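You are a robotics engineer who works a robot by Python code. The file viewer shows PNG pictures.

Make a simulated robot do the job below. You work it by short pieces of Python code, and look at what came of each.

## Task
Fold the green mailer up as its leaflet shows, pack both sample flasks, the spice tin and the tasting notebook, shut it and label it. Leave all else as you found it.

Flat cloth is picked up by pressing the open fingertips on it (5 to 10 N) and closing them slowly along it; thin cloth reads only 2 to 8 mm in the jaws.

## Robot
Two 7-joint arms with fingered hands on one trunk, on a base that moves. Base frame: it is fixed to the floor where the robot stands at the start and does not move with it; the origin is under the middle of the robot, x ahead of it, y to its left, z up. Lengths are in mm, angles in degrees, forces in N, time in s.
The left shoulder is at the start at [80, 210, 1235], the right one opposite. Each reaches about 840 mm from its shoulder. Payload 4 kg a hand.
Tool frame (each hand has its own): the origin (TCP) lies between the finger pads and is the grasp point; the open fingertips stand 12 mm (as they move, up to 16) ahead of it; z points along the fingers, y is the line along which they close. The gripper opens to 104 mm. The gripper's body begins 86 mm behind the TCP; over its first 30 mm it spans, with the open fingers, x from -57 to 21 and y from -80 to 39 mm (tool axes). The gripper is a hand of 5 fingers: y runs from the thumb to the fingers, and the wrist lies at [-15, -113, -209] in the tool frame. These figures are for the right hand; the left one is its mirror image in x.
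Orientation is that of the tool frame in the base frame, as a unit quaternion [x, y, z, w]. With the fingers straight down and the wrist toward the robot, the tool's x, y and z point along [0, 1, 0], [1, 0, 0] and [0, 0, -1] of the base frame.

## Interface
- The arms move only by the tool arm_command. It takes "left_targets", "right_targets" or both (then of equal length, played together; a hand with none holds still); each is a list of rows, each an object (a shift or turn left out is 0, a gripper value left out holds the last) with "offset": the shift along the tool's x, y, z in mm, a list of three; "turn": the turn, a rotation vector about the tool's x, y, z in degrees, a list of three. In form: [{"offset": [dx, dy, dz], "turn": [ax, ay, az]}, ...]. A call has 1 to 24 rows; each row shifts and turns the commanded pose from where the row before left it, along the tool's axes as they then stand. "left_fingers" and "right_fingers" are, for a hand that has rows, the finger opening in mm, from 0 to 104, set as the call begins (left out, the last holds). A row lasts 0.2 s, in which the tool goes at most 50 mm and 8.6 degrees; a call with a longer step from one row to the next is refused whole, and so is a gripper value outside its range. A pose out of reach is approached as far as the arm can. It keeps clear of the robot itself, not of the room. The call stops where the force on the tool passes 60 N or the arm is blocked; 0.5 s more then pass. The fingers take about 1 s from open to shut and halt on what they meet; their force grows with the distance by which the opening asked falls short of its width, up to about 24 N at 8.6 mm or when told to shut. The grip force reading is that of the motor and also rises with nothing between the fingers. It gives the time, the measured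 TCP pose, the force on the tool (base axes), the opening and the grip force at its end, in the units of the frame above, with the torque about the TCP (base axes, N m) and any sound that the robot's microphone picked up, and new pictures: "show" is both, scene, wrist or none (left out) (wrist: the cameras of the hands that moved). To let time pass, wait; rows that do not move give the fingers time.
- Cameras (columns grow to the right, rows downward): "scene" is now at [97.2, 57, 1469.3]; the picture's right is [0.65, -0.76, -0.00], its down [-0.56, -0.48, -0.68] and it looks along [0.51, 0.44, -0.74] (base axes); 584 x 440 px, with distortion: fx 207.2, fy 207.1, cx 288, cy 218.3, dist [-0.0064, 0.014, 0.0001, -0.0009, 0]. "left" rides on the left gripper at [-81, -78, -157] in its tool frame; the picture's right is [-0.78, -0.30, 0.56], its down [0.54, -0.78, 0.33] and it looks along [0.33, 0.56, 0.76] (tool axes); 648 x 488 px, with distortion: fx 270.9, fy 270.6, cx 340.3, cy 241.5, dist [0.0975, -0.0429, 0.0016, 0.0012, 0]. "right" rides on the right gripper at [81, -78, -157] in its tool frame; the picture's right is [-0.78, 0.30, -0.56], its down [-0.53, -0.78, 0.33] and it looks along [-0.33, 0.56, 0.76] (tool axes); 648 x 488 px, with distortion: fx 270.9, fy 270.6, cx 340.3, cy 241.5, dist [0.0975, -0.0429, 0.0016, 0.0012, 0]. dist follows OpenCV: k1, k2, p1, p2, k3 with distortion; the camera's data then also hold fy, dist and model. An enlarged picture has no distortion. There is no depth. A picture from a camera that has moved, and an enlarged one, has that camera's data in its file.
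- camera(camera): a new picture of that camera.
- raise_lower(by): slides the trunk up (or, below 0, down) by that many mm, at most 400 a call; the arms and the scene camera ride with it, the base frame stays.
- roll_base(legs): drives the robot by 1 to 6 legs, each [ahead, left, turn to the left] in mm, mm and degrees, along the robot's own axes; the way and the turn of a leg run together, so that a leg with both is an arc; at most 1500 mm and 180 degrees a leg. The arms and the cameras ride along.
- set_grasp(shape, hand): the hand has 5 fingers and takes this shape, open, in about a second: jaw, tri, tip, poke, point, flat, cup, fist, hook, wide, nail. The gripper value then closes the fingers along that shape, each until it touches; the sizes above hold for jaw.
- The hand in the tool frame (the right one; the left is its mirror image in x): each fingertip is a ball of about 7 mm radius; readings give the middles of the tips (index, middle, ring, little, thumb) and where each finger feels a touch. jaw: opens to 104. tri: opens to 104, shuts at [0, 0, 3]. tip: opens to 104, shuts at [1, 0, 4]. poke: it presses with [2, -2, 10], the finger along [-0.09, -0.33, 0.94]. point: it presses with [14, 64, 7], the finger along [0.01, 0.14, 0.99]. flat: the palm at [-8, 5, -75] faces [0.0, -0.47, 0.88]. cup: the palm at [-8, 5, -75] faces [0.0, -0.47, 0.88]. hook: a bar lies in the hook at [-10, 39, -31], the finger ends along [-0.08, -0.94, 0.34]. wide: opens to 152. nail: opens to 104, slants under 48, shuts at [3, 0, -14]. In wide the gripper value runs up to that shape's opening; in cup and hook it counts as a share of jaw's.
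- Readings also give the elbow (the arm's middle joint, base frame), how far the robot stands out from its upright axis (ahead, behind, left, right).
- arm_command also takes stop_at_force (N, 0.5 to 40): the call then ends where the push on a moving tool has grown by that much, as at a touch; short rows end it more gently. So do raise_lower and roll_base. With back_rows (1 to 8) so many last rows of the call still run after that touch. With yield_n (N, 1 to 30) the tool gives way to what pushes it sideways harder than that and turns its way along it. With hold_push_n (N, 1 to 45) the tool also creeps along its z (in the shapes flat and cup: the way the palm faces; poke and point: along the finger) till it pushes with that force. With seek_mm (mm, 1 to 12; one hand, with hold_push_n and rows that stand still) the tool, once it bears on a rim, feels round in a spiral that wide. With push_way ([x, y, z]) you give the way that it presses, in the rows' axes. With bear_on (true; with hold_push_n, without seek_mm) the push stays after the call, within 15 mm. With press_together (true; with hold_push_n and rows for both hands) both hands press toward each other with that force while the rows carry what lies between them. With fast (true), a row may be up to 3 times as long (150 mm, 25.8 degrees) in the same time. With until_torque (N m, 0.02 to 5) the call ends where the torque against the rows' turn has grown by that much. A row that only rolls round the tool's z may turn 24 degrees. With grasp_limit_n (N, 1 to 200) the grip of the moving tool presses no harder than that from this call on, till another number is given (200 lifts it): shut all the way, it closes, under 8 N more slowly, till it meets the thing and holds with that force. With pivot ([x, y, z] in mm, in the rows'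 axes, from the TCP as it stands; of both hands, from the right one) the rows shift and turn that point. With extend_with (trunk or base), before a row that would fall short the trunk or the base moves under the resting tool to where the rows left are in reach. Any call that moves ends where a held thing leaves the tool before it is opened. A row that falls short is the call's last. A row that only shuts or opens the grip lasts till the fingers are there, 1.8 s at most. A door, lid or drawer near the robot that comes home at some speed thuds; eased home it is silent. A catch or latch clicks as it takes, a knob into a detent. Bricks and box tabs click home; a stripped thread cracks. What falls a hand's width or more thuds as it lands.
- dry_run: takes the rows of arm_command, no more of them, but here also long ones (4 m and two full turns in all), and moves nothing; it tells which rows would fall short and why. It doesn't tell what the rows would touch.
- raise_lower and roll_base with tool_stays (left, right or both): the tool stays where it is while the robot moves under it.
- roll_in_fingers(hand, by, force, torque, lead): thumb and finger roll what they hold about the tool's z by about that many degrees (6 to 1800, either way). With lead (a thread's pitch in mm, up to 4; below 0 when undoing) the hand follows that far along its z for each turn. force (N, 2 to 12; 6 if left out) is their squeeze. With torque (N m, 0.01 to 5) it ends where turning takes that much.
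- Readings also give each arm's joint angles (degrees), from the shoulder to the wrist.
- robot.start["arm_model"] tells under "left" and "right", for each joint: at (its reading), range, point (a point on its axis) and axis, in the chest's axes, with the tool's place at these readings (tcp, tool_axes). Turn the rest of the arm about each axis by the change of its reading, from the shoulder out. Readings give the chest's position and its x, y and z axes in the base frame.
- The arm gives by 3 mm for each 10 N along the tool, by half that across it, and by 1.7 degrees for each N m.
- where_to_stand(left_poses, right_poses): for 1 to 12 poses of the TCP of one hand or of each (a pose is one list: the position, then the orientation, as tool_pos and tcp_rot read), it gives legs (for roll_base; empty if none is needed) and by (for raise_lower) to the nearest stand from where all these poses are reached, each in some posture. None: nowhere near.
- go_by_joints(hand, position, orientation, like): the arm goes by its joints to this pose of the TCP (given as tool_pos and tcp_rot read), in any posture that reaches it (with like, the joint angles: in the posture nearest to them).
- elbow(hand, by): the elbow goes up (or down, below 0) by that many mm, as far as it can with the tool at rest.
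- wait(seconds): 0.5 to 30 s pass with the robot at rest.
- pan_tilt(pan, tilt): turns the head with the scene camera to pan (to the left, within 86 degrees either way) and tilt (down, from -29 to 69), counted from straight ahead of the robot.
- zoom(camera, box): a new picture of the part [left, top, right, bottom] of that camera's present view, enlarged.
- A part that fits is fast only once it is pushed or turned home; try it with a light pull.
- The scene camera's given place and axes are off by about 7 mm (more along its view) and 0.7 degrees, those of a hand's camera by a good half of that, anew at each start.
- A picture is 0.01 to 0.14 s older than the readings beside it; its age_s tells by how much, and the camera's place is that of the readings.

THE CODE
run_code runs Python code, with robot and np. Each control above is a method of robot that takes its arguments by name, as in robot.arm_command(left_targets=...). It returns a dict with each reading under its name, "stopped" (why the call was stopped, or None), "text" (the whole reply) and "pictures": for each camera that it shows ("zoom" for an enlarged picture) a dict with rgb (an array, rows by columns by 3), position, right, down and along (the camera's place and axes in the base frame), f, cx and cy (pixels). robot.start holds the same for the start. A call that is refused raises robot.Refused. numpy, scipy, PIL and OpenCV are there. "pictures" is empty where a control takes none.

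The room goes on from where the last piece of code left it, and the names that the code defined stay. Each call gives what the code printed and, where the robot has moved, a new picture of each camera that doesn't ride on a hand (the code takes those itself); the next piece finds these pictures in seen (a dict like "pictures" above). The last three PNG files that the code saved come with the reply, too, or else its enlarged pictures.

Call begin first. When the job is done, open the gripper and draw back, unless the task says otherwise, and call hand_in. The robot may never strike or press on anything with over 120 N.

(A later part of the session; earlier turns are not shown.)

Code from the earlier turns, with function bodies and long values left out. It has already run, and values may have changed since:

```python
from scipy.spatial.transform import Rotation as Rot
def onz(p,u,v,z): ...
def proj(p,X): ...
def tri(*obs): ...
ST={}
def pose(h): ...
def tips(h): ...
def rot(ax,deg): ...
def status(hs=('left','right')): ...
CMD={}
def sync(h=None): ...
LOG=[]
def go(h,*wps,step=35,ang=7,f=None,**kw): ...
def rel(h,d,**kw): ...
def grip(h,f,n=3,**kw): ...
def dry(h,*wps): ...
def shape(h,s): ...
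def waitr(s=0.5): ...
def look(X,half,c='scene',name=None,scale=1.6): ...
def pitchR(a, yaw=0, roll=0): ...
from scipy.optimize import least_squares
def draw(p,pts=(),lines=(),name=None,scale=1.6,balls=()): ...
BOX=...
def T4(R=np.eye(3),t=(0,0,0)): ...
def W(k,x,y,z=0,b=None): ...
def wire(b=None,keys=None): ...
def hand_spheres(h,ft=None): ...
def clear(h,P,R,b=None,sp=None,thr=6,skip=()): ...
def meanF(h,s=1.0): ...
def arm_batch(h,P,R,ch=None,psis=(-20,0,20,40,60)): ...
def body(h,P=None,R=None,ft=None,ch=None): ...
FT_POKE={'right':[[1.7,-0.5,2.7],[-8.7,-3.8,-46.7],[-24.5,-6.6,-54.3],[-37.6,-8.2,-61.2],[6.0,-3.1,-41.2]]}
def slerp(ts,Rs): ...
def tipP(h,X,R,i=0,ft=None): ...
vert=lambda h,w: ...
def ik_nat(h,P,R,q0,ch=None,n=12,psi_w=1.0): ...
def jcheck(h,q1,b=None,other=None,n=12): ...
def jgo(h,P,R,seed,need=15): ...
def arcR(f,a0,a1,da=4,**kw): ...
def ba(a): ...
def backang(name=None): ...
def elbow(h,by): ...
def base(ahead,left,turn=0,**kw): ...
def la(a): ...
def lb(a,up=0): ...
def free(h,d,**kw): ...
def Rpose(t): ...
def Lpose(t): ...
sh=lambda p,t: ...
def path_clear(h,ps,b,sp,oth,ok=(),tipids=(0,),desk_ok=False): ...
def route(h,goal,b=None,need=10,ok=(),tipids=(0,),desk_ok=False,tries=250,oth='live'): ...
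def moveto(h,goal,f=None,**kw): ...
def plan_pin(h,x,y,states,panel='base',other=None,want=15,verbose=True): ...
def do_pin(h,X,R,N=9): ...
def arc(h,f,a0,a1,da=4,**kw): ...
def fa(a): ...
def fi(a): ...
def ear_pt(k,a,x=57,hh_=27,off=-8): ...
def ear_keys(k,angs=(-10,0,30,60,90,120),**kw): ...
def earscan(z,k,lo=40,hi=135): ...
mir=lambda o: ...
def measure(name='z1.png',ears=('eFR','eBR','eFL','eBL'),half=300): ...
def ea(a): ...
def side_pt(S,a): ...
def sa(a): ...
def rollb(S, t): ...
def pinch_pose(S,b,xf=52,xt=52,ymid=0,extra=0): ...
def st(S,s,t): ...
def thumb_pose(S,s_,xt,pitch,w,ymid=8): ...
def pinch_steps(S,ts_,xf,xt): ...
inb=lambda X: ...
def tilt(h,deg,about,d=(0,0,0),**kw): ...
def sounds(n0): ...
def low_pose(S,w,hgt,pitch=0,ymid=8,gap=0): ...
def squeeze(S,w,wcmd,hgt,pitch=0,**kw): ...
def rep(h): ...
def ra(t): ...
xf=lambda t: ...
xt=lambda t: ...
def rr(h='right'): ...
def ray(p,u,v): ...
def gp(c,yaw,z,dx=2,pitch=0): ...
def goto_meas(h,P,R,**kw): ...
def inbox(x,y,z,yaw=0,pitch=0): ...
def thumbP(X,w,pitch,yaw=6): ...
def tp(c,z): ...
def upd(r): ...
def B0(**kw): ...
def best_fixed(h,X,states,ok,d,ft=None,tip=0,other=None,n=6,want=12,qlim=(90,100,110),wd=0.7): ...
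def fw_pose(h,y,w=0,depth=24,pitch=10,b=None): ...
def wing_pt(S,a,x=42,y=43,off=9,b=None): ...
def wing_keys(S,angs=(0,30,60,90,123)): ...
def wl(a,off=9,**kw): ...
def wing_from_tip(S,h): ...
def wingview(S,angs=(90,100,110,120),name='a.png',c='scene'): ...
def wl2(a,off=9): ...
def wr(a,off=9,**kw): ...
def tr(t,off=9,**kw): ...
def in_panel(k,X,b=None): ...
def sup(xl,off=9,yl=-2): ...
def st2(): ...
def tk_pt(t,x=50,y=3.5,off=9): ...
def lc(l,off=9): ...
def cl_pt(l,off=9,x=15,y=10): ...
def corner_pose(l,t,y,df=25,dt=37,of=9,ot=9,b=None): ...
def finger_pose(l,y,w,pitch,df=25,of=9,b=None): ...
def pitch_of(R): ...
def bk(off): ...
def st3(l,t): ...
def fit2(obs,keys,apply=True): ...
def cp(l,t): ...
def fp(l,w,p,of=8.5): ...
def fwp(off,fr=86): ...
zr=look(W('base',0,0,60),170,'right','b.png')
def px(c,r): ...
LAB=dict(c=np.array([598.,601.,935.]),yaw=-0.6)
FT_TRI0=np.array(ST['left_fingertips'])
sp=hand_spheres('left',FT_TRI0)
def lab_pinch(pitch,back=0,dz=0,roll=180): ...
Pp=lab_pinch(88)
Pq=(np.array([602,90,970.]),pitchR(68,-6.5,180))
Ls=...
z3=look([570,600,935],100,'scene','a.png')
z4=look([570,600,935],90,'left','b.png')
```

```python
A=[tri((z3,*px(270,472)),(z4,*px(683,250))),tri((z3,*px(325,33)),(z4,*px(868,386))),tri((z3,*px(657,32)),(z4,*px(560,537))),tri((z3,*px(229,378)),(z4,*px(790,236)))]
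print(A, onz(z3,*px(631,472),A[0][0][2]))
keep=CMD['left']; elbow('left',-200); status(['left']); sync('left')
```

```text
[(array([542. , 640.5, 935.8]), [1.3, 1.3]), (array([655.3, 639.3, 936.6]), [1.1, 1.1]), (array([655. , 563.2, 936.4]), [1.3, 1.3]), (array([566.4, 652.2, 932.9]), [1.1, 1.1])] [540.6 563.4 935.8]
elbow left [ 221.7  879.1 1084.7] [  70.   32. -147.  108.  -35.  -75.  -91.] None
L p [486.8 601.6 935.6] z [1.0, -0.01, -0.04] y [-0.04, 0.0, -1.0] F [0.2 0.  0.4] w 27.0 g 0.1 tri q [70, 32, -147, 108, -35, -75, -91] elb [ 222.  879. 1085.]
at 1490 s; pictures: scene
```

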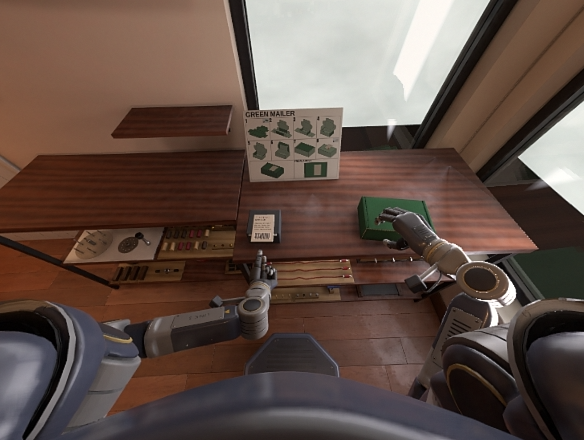

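```python
LAB=dict(c=np.array([598.2,601.6,935.5]),yaw=-0.6)
seq=[lab_pinch(88,20),lab_pinch(88),lab_pinch(88,0,30),lab_pinch(80,0,70),(np.array([580,450,1020.]),pitchR(72,-3,180)),(np.array([590,400,1000.]),pitchR(68,-6,180))]
print(dry('left',*seq)[:400])
goto_meas('left',*lab_pinch(88,28),step=8); waitr(0.5); print(pose('left')[0],lab_pinch(88,28)[0],tips('left')[[0,1,4]])
goto_meas('left',*lab_pinch(88,0),step=4); waitr(0.5); print(pose('left')[0],lab_pinch(88)[0],tips('left')[[0,1,4]],ST.get('left_touch')); status(['left'])
z3=look([570,600,935],80,'scene','a.png'); z4=look([560,600,935],70,'left','b.png')
```

```text
every row is in reach
left fingertips at the last pose, as now bent (base frame): [[407.0, 588.0, 980.0], [411.0, 571.0, 980.0], [372.0, 545.0, 1027.0], [369.0, 533.0, 1030.0], [423.0, 584.0, 1018.0]]
[519.  603.  934.2] [520.4 602.4 935.6] [[522.7 611.1 913.7]
 [522.5 593.3 914.4]
 [522.6 603.2 955.7]]
[548.9 600.9 933.9] [548.4 602.1 935.6] [[552.6 609.  913.4]
 [552.4 591.2 914.1]
 [552.5 601.1 955.4]] None
L p [548.9 600.9 933.9] z [1.0, -0.01, -0.04] y [-0.04, -0.0, -1.0] F [ 1.2  0.4 -0.4] w 27.0 g 0.0 tri q [61, 32, -129, 103, -27, -68, -97] elb [ 243.  872. 1079.]
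at 1495 s; pictures: scene, a.png, b.png
```

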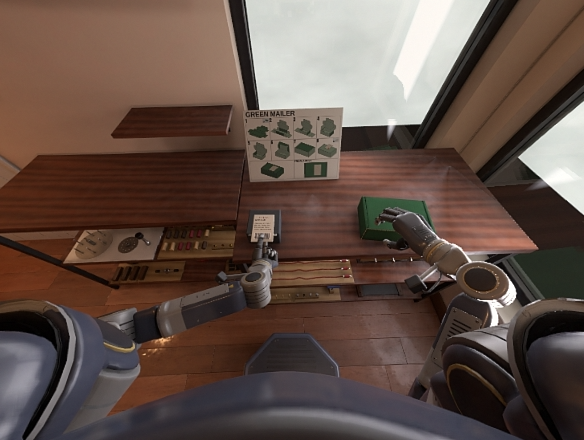

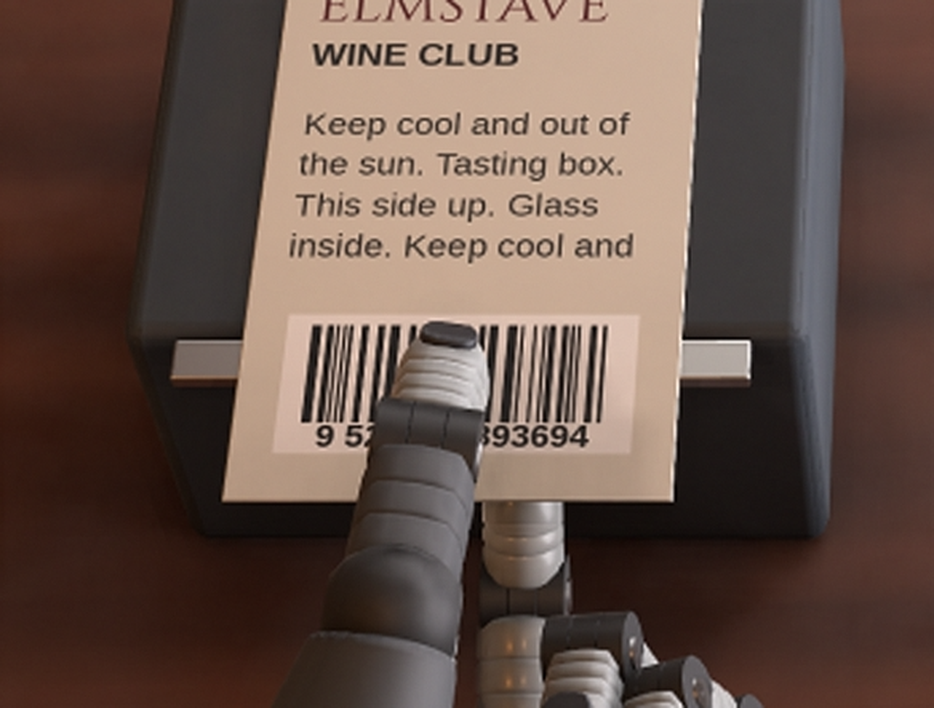

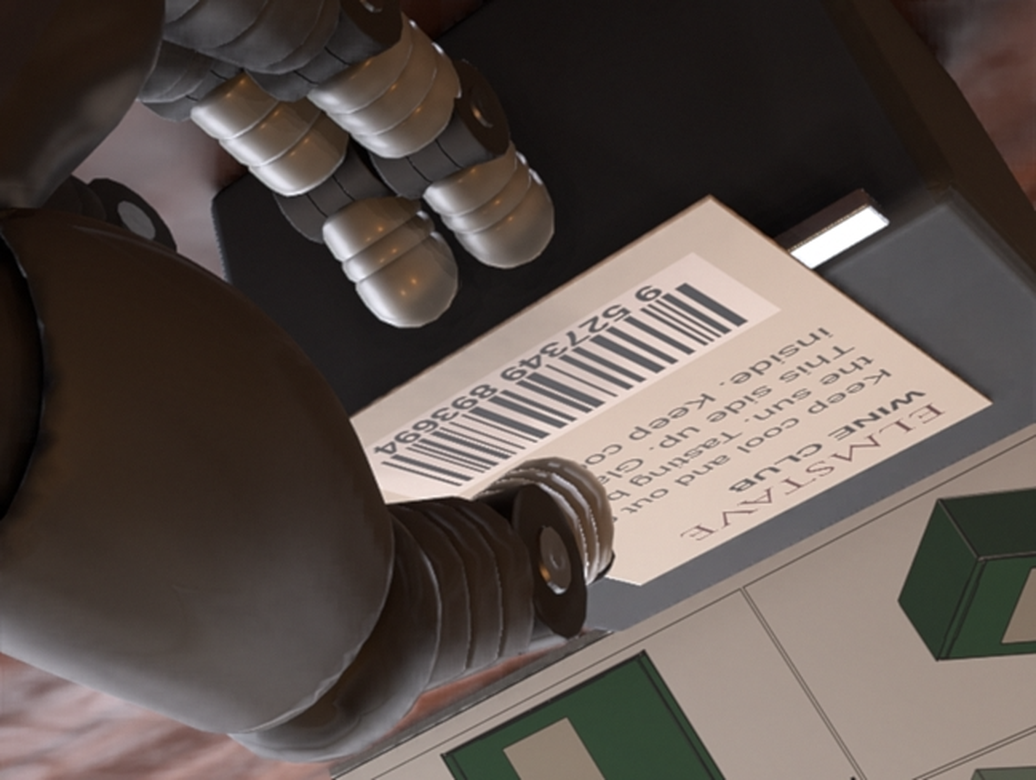

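```python
F0=meanF('left',0.6); n0=len(LOG)
grip('left',8,4,quiet=True,grasp_limit_n=6); print(ST['left_width'],tips('left')[[0,1,4]],ST.get('left_touch'))
grip('left',0,6,quiet=True,grasp_limit_n=6); print(meanF('left',0.6)-F0,ST['left_width'],ST['left_grasp_force'],tips('left')[[0,1,4]],ST.get('left_touch'),sounds(n0))
z3=look([590,600,935],90,'scene','a.png'); z4=look([570,600,935],80,'left','b.png')
```

```text
9.5 [[552.3 610.  922.3]
 [551.4 592.1 923.1]
 [552.4 600.5 945.4]] None
[-1.1 -0.8 -0.4] 0.0 6.0 [[552.7 609.6 927.3]
 [552.3 591.7 928. ]
 [552.3 600.9 939.5]] [[-7.4, 0.7, 3.2], [8.9, 0.8, 3.1], None, None, [0.5, -0.6, 2.5]] []
at 1500 s; pictures: scene, a.png, b.png
```

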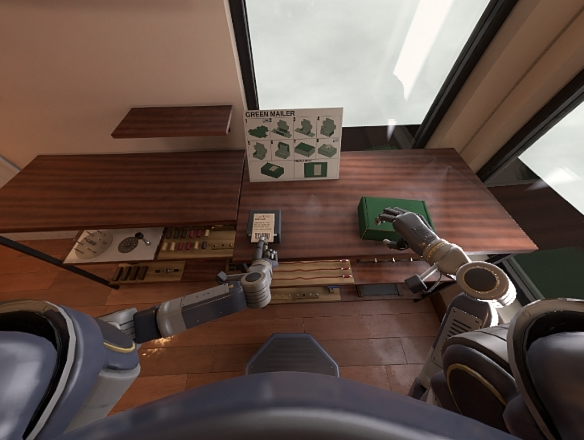

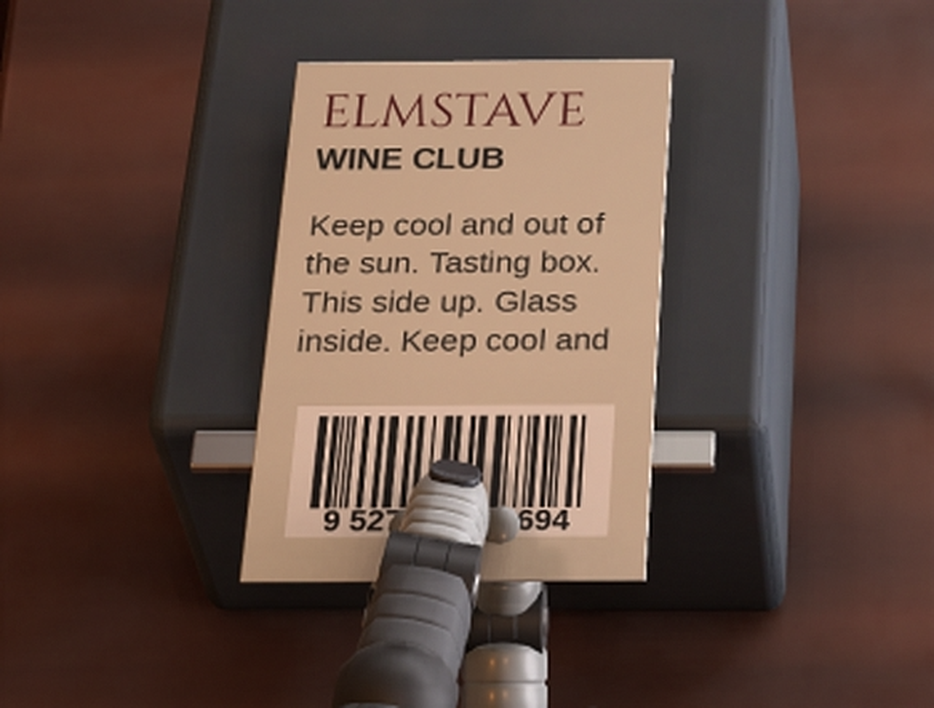

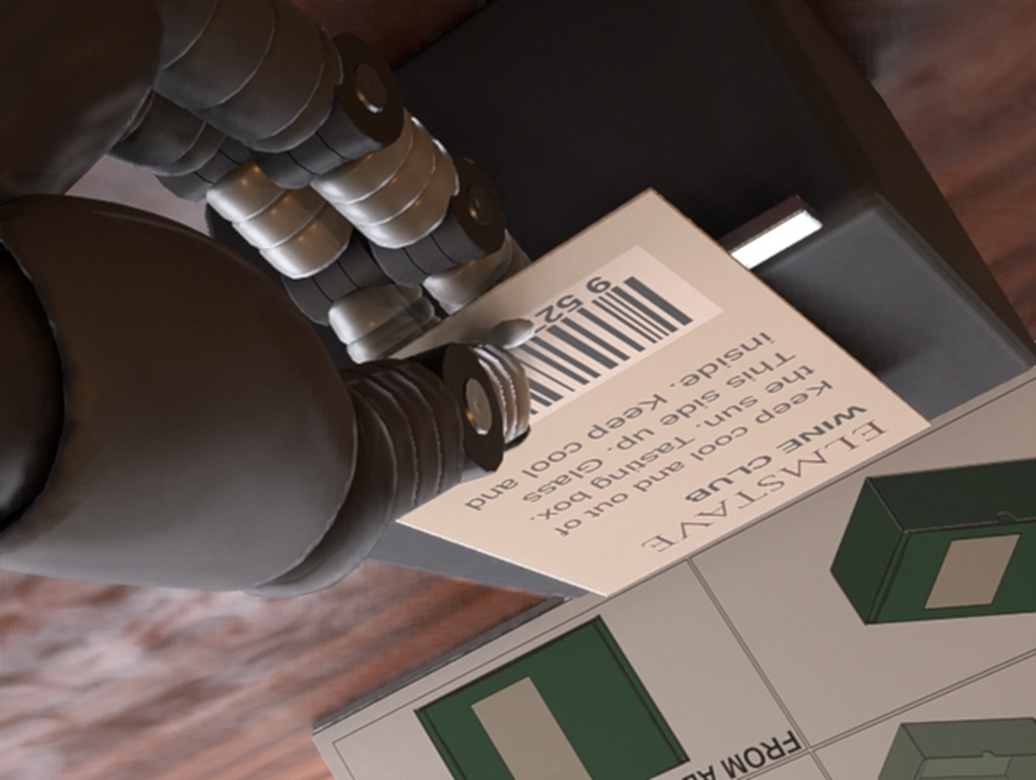

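```python
rel('left',(0,0,8),step=2,quiet=True); print(meanF('left',0.5)-F0,ST.get('left_touch'))
rel('left',(0,0,42),step=6,quiet=True); print(meanF('left',0.5)-F0,ST.get('left_touch'),sounds(n0)); status(['left'])
X=pose('left')[0]+[50,0,0]
z3=look(X,95,'scene','a.png'); z4=look(X,95,'left','b.png')
```

```text
[ 0.3 -0.2  0.7] [[-8.0, 1.5, 3.0], [8.5, 0.0, 3.1], None, None, [1.4, 0.3, 3.3]]
[ 0.4 -0.6 -0.2] [[-7.9, 1.4, 4.1], [9.0, -0.1, 3.7], None, None, [0.7, 0.8, 3.8]] []
L p [549.3 601.6 986.4] z [1.0, -0.01, -0.03] y [-0.03, -0.0, -1.0] F [ 0.7 -0.3  0. ] w 0.0 g 5.8 tri q [61, 32, -124, 111, -23, -74, -105] elb [ 240.  870. 1080.]
at 1503 s; pictures: scene, a.png, b.png
```

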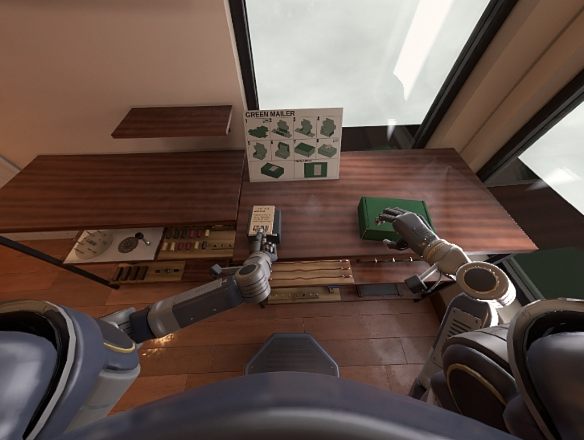

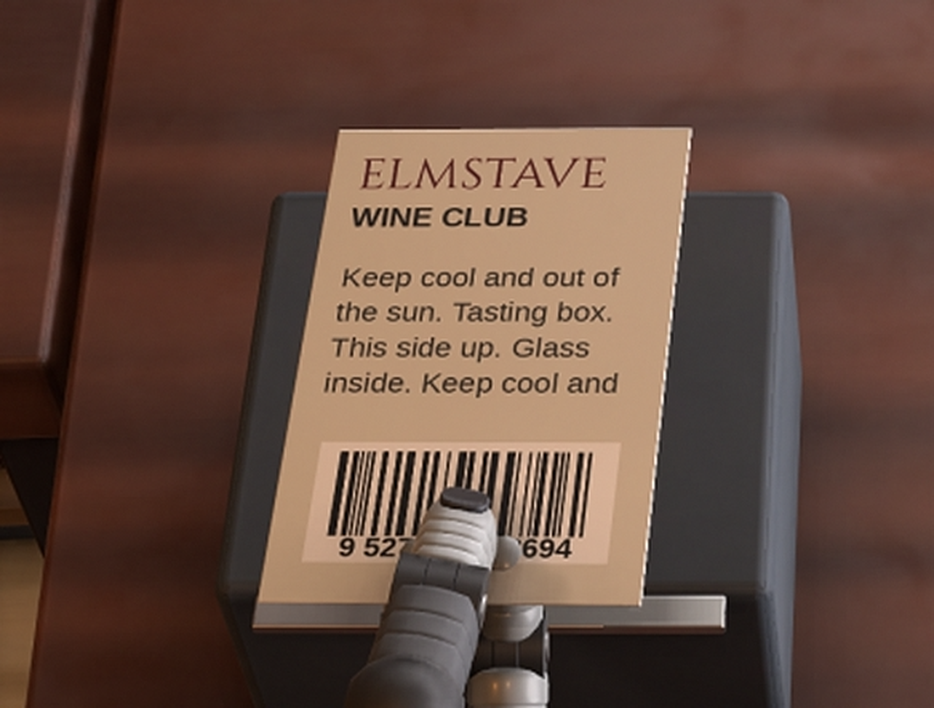

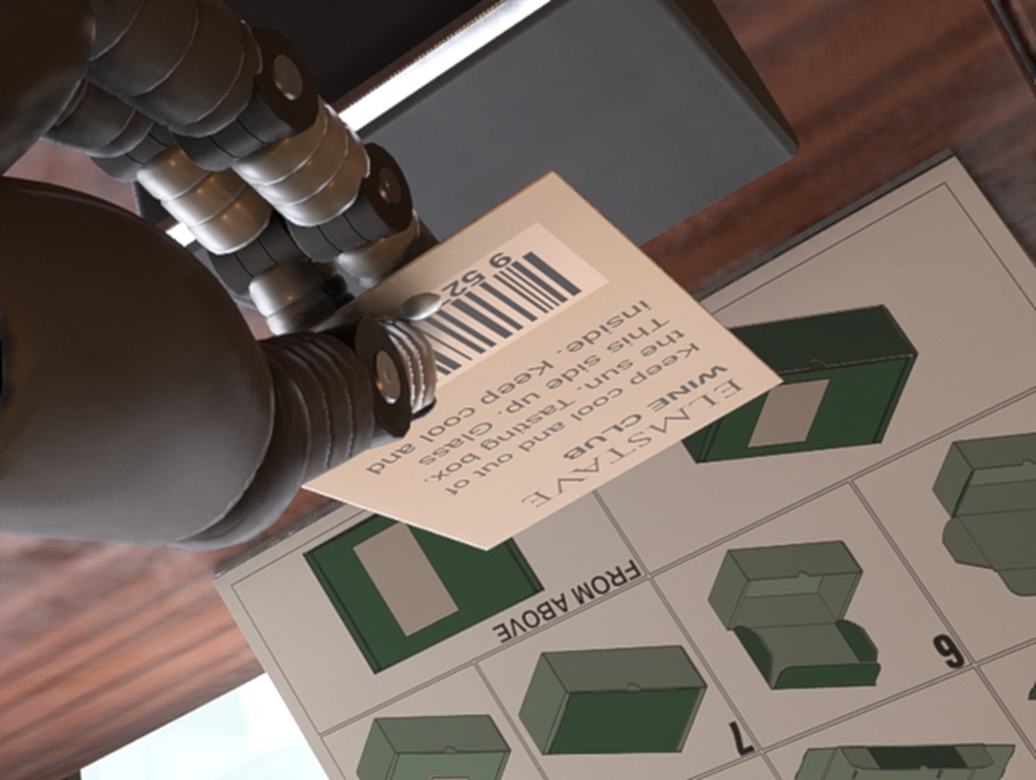

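```python
LC=np.array([[57,38,0],[57,-38,0],[-57,-38,0],[-57,38,0.]])  # far-left, far-right, near-right, near-left
def fit_label(obs,M0):
    def mk(x): return T4(M0[:3,:3]@Rot.from_rotvec(x[3:]).as_matrix(),M0[:3,3]+x[:3])
    def res(x):
        M=mk(x); o=[]
        for p,i,c,r in obs:
            X=M[:3,:3]@LC[i]+M[:3,3]; o+=list((proj(p,X)[0]-np.array(px(c,r)))*np.linalg.norm(X-p['position'])/p['f'])
        return np.array(o)
    s=least_squares(res,np.zeros(6)); M=mk(s.x); print('label res',np.linalg.norm(s.fun.reshape(-1,2),axis=1).round(1),'c',M[:3,3].round(1),'ypr',Rot.from_matrix(M[:3,:3]).as_euler('ZYX',degrees=True).round(1)); return M
oS=[(z3,0,339,128),(z3,1,692,127),(z3,2,641,605),(z3,3,256,602)]; oL=[(z4,0,783,380),(z4,1,485,549),(z4,2,303,486),(z4,3,553,171)]
M0=T4(np.eye(3),[598,601,992]); M=fit_label(oS+oL,M0); Ml=fit_label(oL,M0)
P,R=pose('left'); TL=np.linalg.inv(T4(R,P))@M; print(TL.round(2))
def lab_world(P=None,R=None):
    if P is None: P,R=pose('left')
    return T4(R,P)@TL
def lab_pts(M): return LC@M[:3,:3].T+M[:3,3]
print(lab_pts(M))
```

```text
label res [ 1.4  2.9  7.6  4.8  4.3  3.4 18.6  4.6] c [602.2 600.8 987.3] ypr [-4.9 -0.3 -8.9]
label res [6.3 7.6 9.5 8.2] c [625.8 594.3 980.6] ypr [ -6.1  -0.9 -12. ]
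[[ 0.1 -1.  -0.1  0.2]
 [-0.   0.1 -1.  -2.8]
 [ 1.   0.1 -0.  52.9]
 [ 0.   0.   0.   1. ]]
[[662.3 633.3 981.7]
 [655.8 558.5 993.5]
 [542.2 568.2 992.9]
 [548.7 643.  981.2]]
at 1503 s; pictures: none, as the robot has not moved
```

```python
oL=[(z4,0,783,380),(z4,1,485,549),(z4,3,553,171)]
M=fit_label(oS+oL,M0); Ml=fit_label(oL,M)
TL=np.linalg.inv(T4(R,P))@M; print(TL.round(2)); print(lab_pts(M))
```

```text
label res [0.1 0.3 0.3 0.3 0.4 0.3 0.2] c [599.3 598.7 986.1] ypr [-3.2 -3.1 -3.4]
label res [0. 0. 0.] c [597.1 599.4 987.1] ypr [-3.2 -2.7 -3.4]
[[ 0.  -1.  -0.1  2.4]
 [-0.1  0.1 -1.  -1.4]
 [ 1.   0.1 -0.1 50. ]
 [ 0.   0.   0.   1. ]]
[[658.3 633.3 987. ]
 [653.9 557.6 991.4]
 [540.2 564.  985.2]
 [544.7 639.7 980.8]]
at 1503 s; pictures: none, as the robot has not moved
```

```python
go('left',(np.array([550,590,1020.]),pitchR(84,-1,180)),(np.array([570,480,1030.]),pitchR(74,-3,180)),step=20,ang=4,quiet=True); status(['left']); print(ST.get('left_touch'))
shape('right','poke'); grip('right',0,2,quiet=True)
base(25,-335,0); sync(); status(); print(ST['stands out'],ST.get('left_touch'))
zs=look(W('base',0,0,75),190,'scene'); draw(zs,lines=wire(keys=('sL','sR','lid','front'))+[np.vstack([lab_pts(lab_world()),lab_pts(lab_world())[:1]])],name='a.png')
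z4=look(lab_world()[:3,3]+[30,-20,-40],150,'left'); draw(z4,lines=wire(keys=('sL','sR','lid','front'))+[np.vstack([lab_pts(lab_world()),lab_pts(lab_world())[:1]])],name='b.png');
```

```text
L p [ 568.3  479.  1029.7] z [0.96, -0.05, -0.27] y [-0.27, 0.01, -0.96] F [ 0.  -0.2  0.6] w 0.0 g 6.2 tri q [4, 35, -70, 100, -1, -96, -115] elb [ 342.  747. 1081.]
[[-8.4, 1.2, 4.0], [8.0, 0.8, 3.0], None, None, [0.5, 0.3, 2.5]]
base None [ 121.5  171.8 1327.2] [50.5, 199.0, 20.5]
L p [ 594.2  149.7 1029.8] z [0.96, -0.05, -0.27] y [-0.27, 0.01, -0.96] F [ 0.2  0.3 -0.4] w 0.0 g 5.9 tri q [4, 35, -70, 100, -1, -96, -115] elb [ 363.  410. 1078.]
R p [ 521.2  -89.2 1066.8] z [0.47, 0.17, -0.86] y [0.81, 0.3, 0.5] F [ 0.6  0.2 -0.4] w 0.0 g 0.1 poke q [-12, -15, 49, 126, 62, -69, -48] elb [ 106.  -43. 1042.]
[493.0, 270.0, 306.0, 400.0] [[-8.6, -0.3, 2.8], [8.5, 1.0, 2.8], None, None, [0.6, 0.0, 2.7]]
at 1510 s; pictures: scene, a.png, b.png
```

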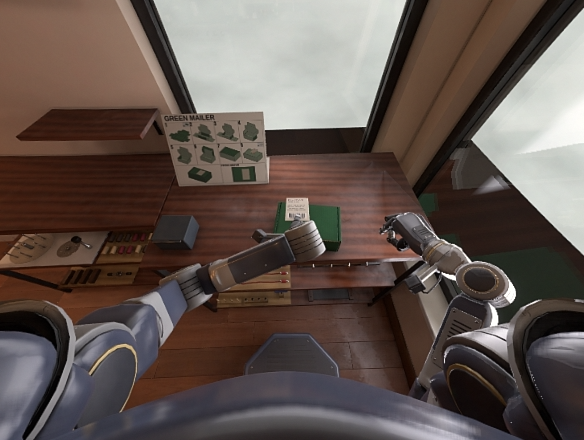

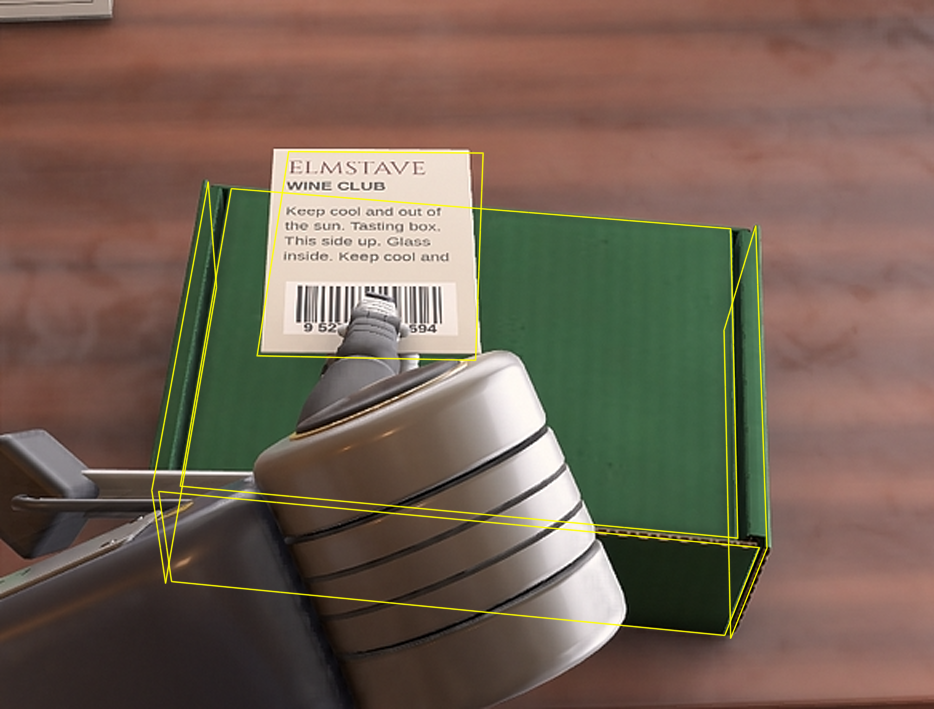

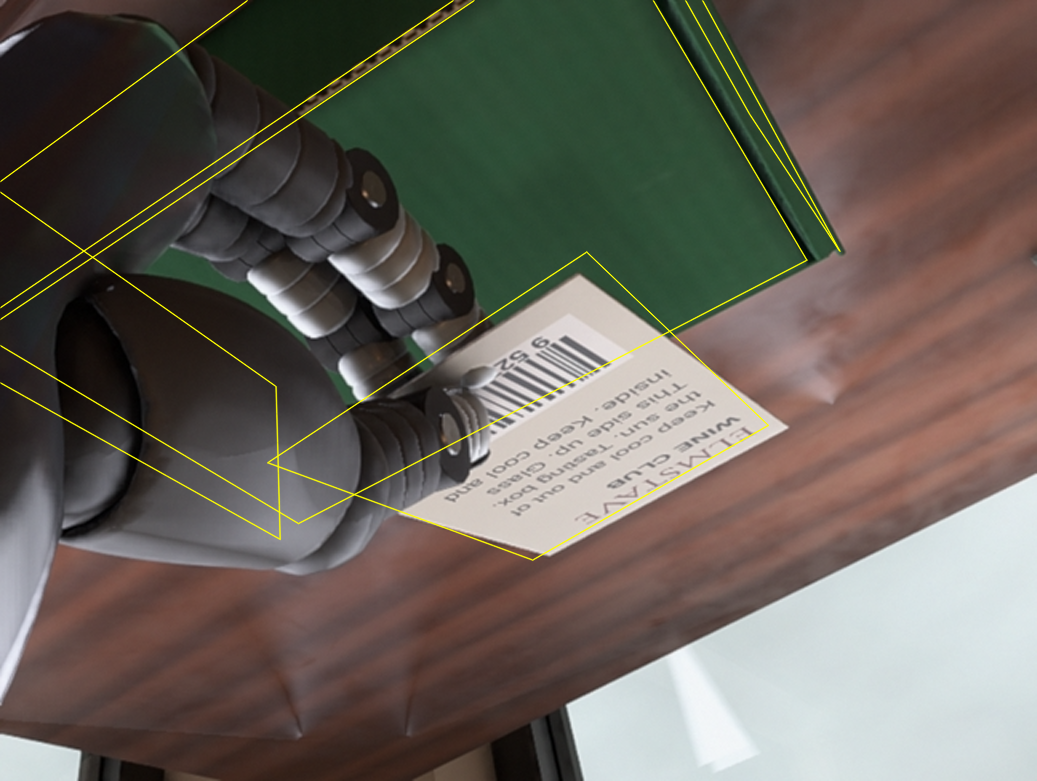

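```python
M=fit_label([(zs,0,274,149),(zs,1,469,150),(zs,3,262,352),(zs,2,481,353),(z4,0,788,427),(z4,1,551,555),(z4,3,578,274)],lab_world())
P,R=pose('left'); TL=np.linalg.inv(T4(R,P))@M; print(TL.round(2))
BOX.update(lid=91.2)
ZL=W('lid',20,0,-1.5)[2]; print(ZL,W('lid',135,0,-1.5)[2])
def lab_target(alpha,h=0,dx=0):
    Rb=rot([0,0,1],BOX['yaw']); far=W('base',57+dx,-19.6,0); far[2]=ZL+0.4+h; Rl=Rb@rot([0,1,0],alpha)
    return T4(Rl,far-Rl@np.array([57,0,0.]))
def hand_for(Mt): H=Mt@np.linalg.inv(TL); return (H[:3,3],H[:3,:3])
spT=hand_spheres('left')
for a in (13,15,17,19): print(a,hand_for(lab_target(a))[0].round(),clear('left',*hand_for(lab_target(a)),sp=spT,thr=12))
print(dry('left',hand_for(lab_target(16,14)),hand_for(lab_target(16,0)))[:200])
go('left',hand_for(lab_target(16,45)),hand_for(lab_target(16,14)),step=10,ang=3,quiet=True); waitr(1.0); status(['left'])
def labview():
    global zs,z4,zr
    Mw=lab_world(); L=[np.vstack([lab_pts(Mw),lab_pts(Mw)[:1]])]
    zs=look(W('base',0,0,75),150,'scene','a.png'); z4=look(Mw[:3,3]+[10,0,-5],130,'left','b.png'); zr=look(W('base',0,-20,85),150,'right','c.png')
labview()
```

```text
label res [0.1 0.3 0.3 0.3 0.5 0.4 0.1] c [ 641.7  146.6 1021.1] ypr [-1.6 11.4 -0.7]
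[[-0.  -1.  -0.   0.8]
 [-0.1  0.  -1.  -4.5]
 [ 1.  -0.  -0.1 48.2]
 [ 0.   0.   0.   1. ]]
936.0808226275451 933.6724443409591
13 [604.  93. 959.] {('front', 10): -3.6, ('front', 11): -7.2, ('front', 12): 11.6, ('lid', 10): 0.9, ('lid', 11): -3.0, ('tuck', 10): 0.9, ('tuck', 11): -3.0}
15 [605.  93. 963.] {('front', 10): 1.1, ('front', 11): -2.5, ('lid', 10): 5.0, ('lid', 11): 1.1, ('tuck', 10): 5.0, ('tuck', 11): 1.1}
17 [606.  93. 966.] {('front', 10): 5.8, ('front', 11): 2.1, ('lid', 10): 9.4, ('lid', 11): 5.6, ('tuck', 10): 9.4, ('tuck', 11): 5.6}
19 [607.  93. 970.] {('front', 10): 10.4, ('front', 11): 6.8, ('lid', 11): 10.0, ('tuck', 11): 10.0}
every row is in reach
left fingertips at the last pose, as now bent (base frame): [[535.0, 305.0, 958.0], [540.0, 288.0, 959.0], [482.0, 258.0, 991.0], [481.0, 246.0, 994.0], [541.0, 297.0, 970.0]]
L p [605.7  89.5 978.7] z [0.93, -0.12, -0.35] y [-0.35, 0.06, -0.94] F [-0.4 -0.7 -0.1] w 0.0 g 6.3 tri q [-6, 39, -67, 85, 6, -87, -115] elb [ 381.  382. 1091.]
at 1514 s; pictures: scene, a.png, b.png, c.png
```

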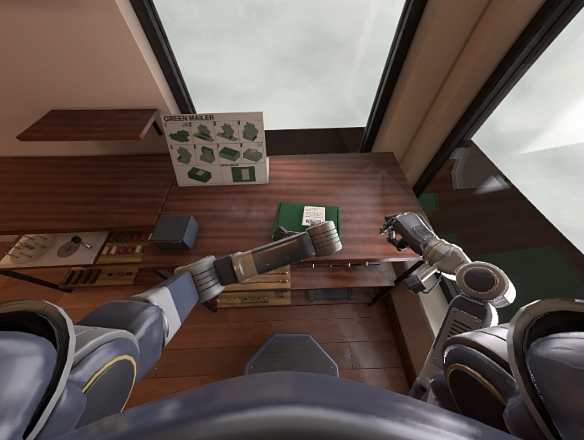

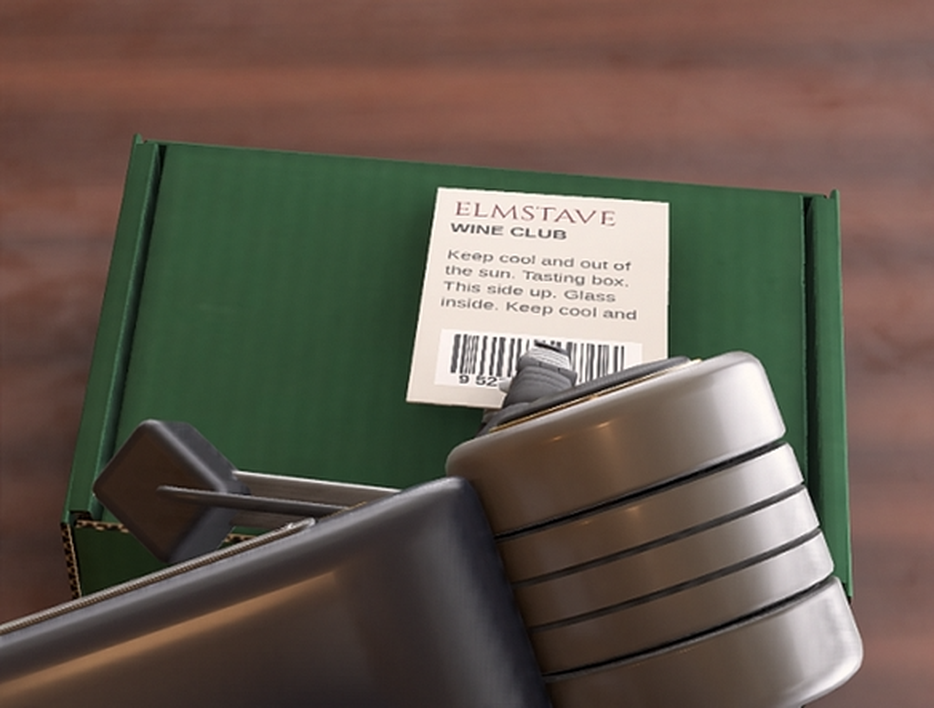

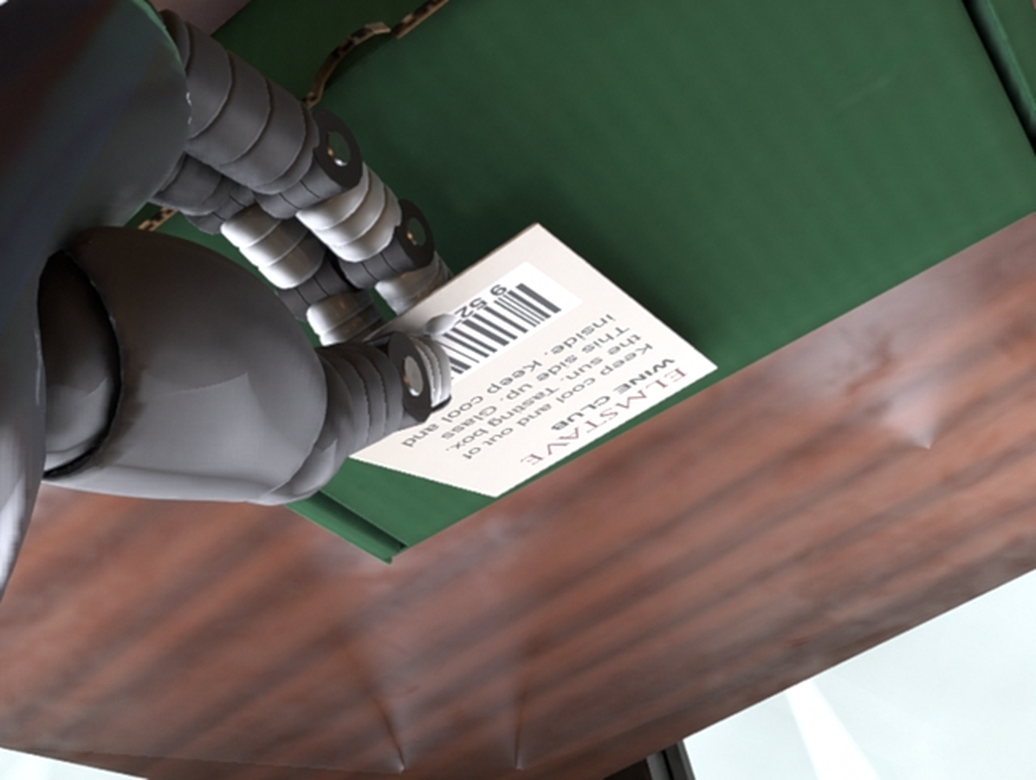

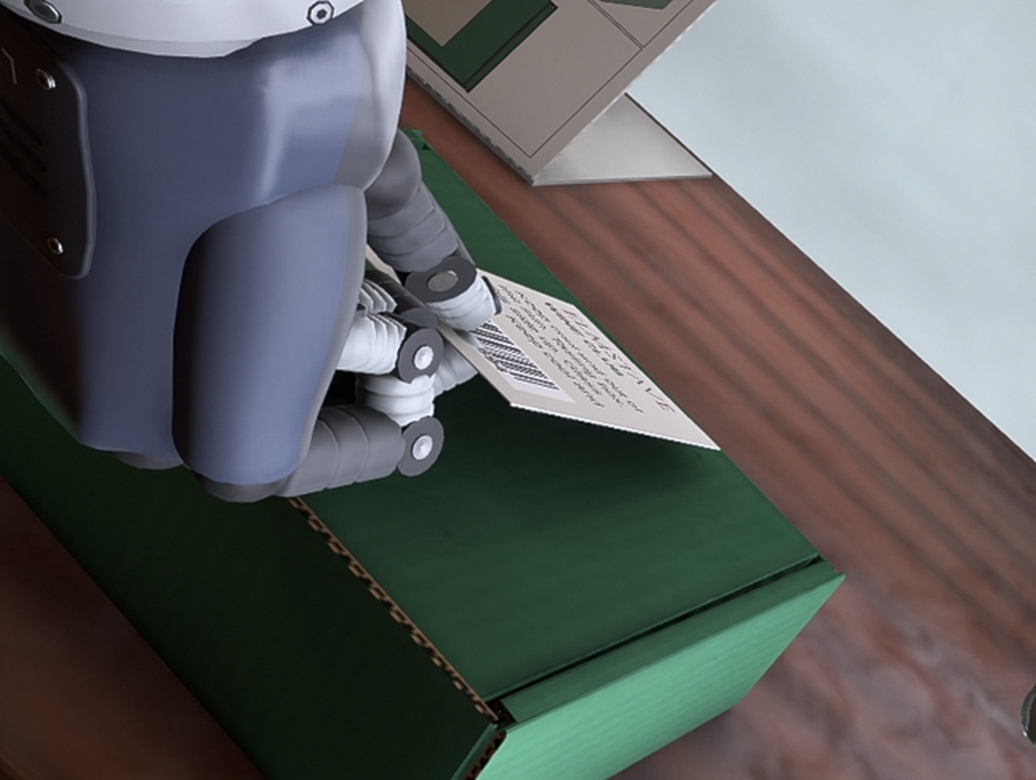

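```python
fit2([(zs,'sL',(77,-78,0),None,137,135),(zs,'sL',(77,78,0),None,64,524),(zs,'sR',(77,78,0),None,837,191),(zs,'sR',(77,-78,0),None,851,601),(z4,'sR',(77,78,0),None,390,561),(zr,'sR',(77,78,0),None,844,574),(zr,'sR',(77,-78,0),None,505,732)],('u','v','yaw'))
M=fit_label([(zs,0,439,187),(zs,1,668,203),(zs,3,406,400),(z4,3,538,224),(z4,0,716,367),(z4,1,497,496),(zr,2,511,404),(zr,1,719,449),(zr,0,571,305)],lab_world())
P,R=pose('left'); TL=np.linalg.inv(T4(R,P))@M; print(TL.round(2)); print([in_panel('base',X) for X in lab_pts(M)])
AL=18.5
G=hand_for(lab_target(AL)); print(clear('left',*G,sp=spT,thr=12))
Xt=(lab_target(AL)@np.array([47,0,8,1.]))[:3]
oth=body('left',*G,ft=ST['left_fingertips']); Rts=best_fixed('right',Xt,[BOX],('lid',),(0,0,-1),other=oth,n=5,want=15,qlim=(90,92,100),wd=3)
```

```text
fit {'u': 651.8, 'v': 105.3, 'yaw': -6.5} res [ 1.3  0.1  1.4  0.4 -1.3 -0.2 -1.4 -1.  -0.4  0.2 -0.2 -0.1 -0.6  0.6]
label res [0.9 0.4 0.6 0.6 0.2 0.7 0.  0.3 0.6] c [653.6  83.6 963.9] ypr [-8.4 17.5 -2.8]
[[ 0.  -1.  -0.1 -0.4]
 [-0.1  0.1 -1.  -3. ]
 [ 1.   0.  -0.1 50.4]
 [ 0.   0.   0.   1. ]]
[array([59.3, 14.8, 85. ]), array([ 57.9, -61.1,  88.5]), array([-50.8, -57.5, 122.8]), array([-49.4,  18.4, 119.2])]
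{('front', 10): 10.2, ('front', 11): 5.5, ('lid', 11): 9.1, ('tuck', 11): 9.1}
(20, 60, 0) c 0.06 clr 20.3 align 1.0 q [ 53. -75. -68.] E [ 329.  -58. 1058.] W [ 625.  -82. 1108.]
(20, 90, 45) c 0.08 clr 21.0 align 0.98 q [ 48. -75. -47.] E [ 336.  -56. 1062.] W [ 632.  -78. 1115.]
(20, 90, 30) c 0.1 clr 21.0 align 1.0 q [ 55. -81. -63.] E [ 360.  -63. 1076.] W [ 658.  -92. 1110.]
(30, 75, 30) c 0.11 clr 17.8 align 0.98 q [ 62. -68. -56.] E [ 310.  -63. 1050.] W [ 608. -100. 1078.]
(10, 60, 0) c 0.12 clr 20.9 align 0.98 q [ 42. -79. -61.] E [ 347.  -47. 1068.] W [ 640.  -56. 1136.]
at 1514 s; pictures: none, as the robot has not moved
```

```python
RT_=pitchR(20,62,0)
def tack(X,h=0): return tipP('right',np.array(X)+[0,0,h],RT_,0,FT_POKE['right'])
moveto('right',tack(Xt,45))
F0=meanF('left',0.5)
goto_meas('left',*hand_for(lab_target(AL,4.5)),step=2,ang=1.5); waitr(1.0); status()
labview()
```

```text
L p [604.8  89.1 976.8] z [0.93, -0.08, -0.37] y [-0.36, 0.1, -0.93] F [-0.2 -0.2  0.1] w 0.0 g 6.2 tri q [-9, 40, -66, 83, 6, -90, -114] elb [ 386.  368. 1096.]
R p [701.   76.8 995.3] z [0.16, 0.3, -0.94] y [0.44, 0.83, 0.34] F [ 0.4  0.2 -0.6] w 0.0 g 0.1 poke q [-14, 36, 33, 71, 37, -88, -75] elb [ 352.    9. 1074.]
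at 1520 s; pictures: scene, a.png, b.png, c.png
```

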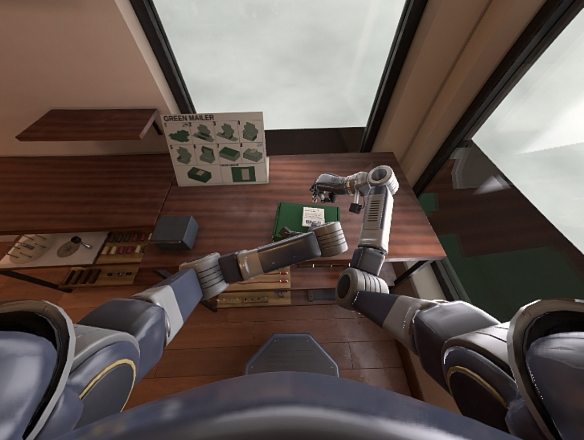

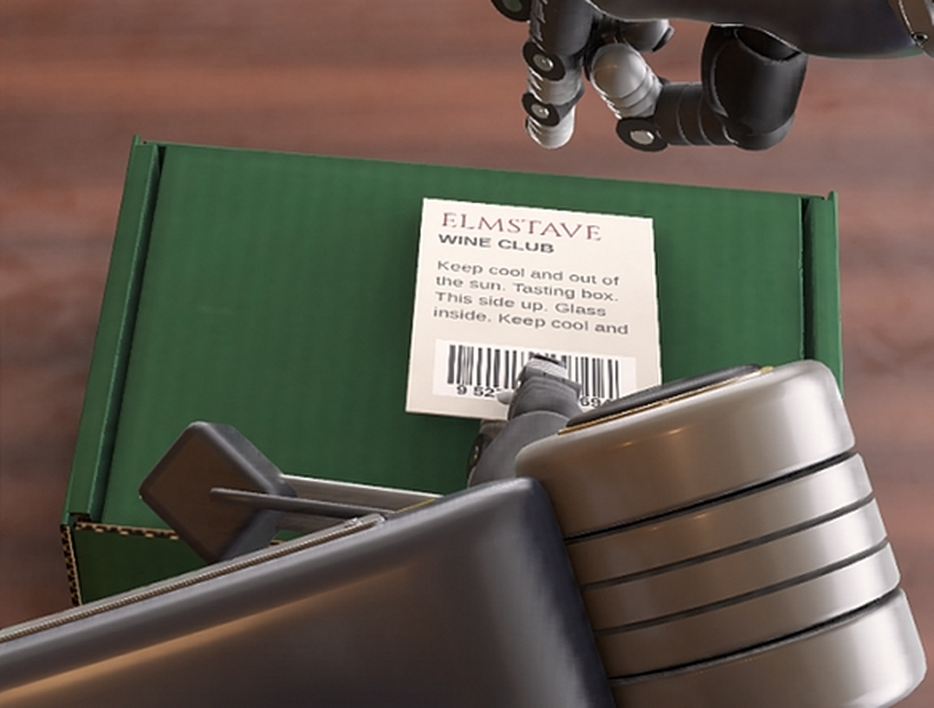

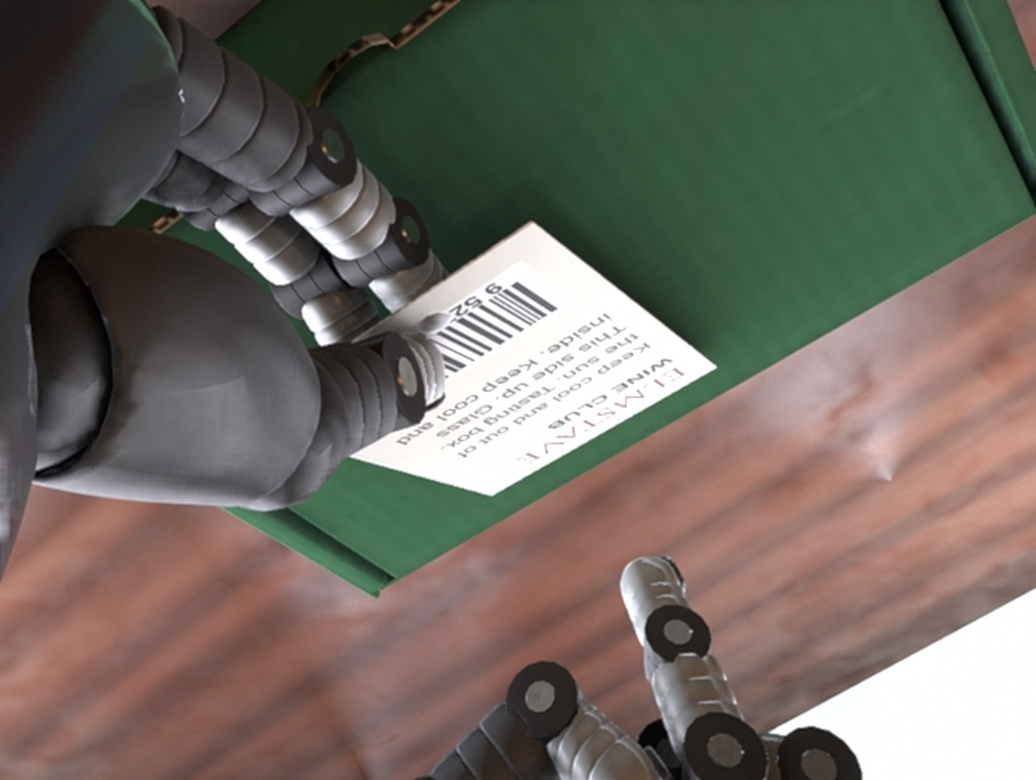

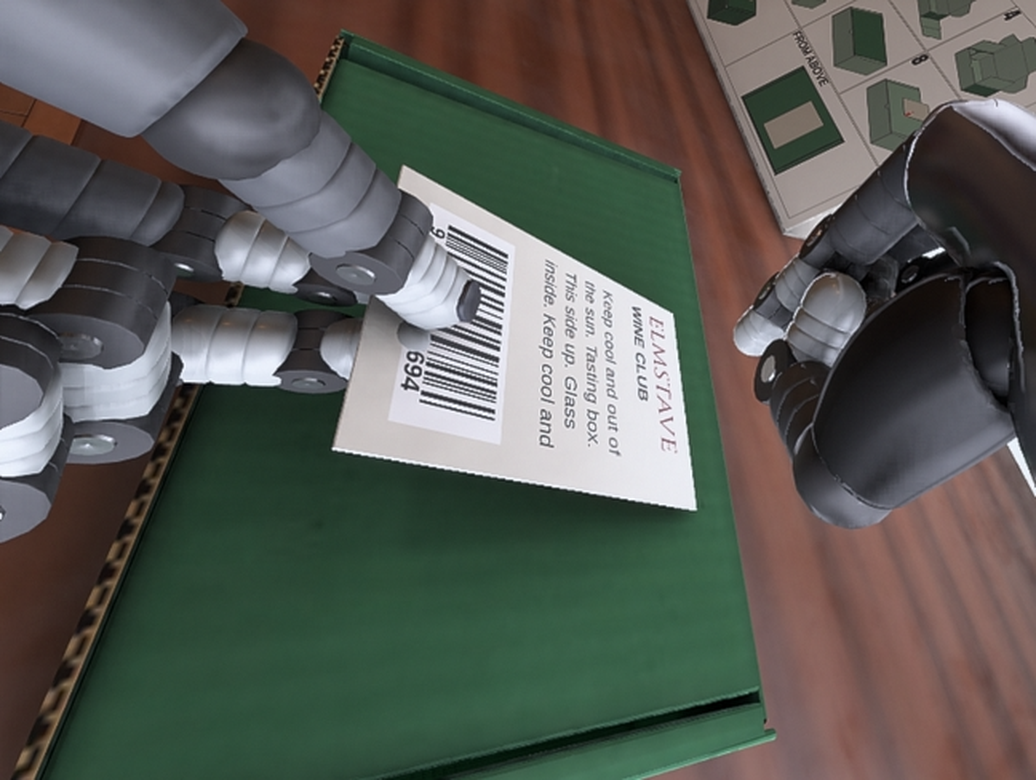

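```python
M=fit_label([(zs,0,423,198),(zs,1,652,219),(zs,3,406,410),(z4,3,532,222),(z4,0,716,367),(z4,1,493,495),(zr,2,333,449),(zr,1,696,510),(zr,0,673,313),(zr,3,403,165)],lab_world())
P,R=pose('left'); TL=np.linalg.inv(T4(R,P))@M; print([in_panel('base',X) for X in lab_pts(M)], lab_pts(M)[:,2])
fit2([(zs,'sL',(77,-78,0),None,137,135),(zs,'sL',(77,78,0),None,64,524),(zs,'sR',(77,78,0),None,836,192),(z4,'sR',(77,78,0),None,379,596),(zr,'sR',(77,78,0),None,774,738),(zr,'sL',(77,-78,0),None,680,171),(zr,'sL',(77,78,0),None,342,32)],('u','v','yaw'))
print([in_panel('base',X) for X in lab_pts(M)])
n0=len(LOG)
goto_meas('left',*hand_for(lab_target(AL,2)),step=1.5,ang=1); waitr(0.6)
goto_meas('left',*hand_for(lab_target(AL,-1.0)),step=1,ang=1); print(meanF('left',0.8)-F0,ST.get('left_touch'),[in_panel('base',X) for X in lab_pts(lab_world())],sounds(n0))
labview()
```

```text
label res [0.3 0.7 0.7 0.4 0.3 0.5 0.4 0.4 0.3 0.3] c [652.8  85.6 959.5] ypr [-6.  18.3  0.9]
[array([57.2, 19. , 82.2]), array([ 57.5, -57. ,  81. ]), array([-50.8, -57.9, 116.8]), array([-51. ,  18.1, 117.9])] [942.2 941.  976.8 977.9]
fit {'u': 652.6, 'v': 105.4, 'yaw': -6.9} res [ 1.4 -0.6  0.8 -0.5 -1.1 -0.2 -1.4  0.4  0.4 -1.2  1.6  0.6 -1.1 -2. ]
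[array([56.3, 19.2, 82.2]), array([ 57.1, -56.7,  81. ]), array([-51.2, -58.4, 116.8]), array([-52. ,  17.6, 117.9])]
[-0.6  0.9  1.6] [[-8.9, 1.2, 3.4], [9.0, 0.3, 3.2], None, None, [1.0, -0.3, 3.0]] [array([56.8, 18.4, 78.3]), array([ 56.9, -57.5,  77.7]), array([-51.4, -58. , 113.4]), array([-51.5,  18. , 113.9])] []
at 1522 s; pictures: scene, a.png, b.png, c.png
```

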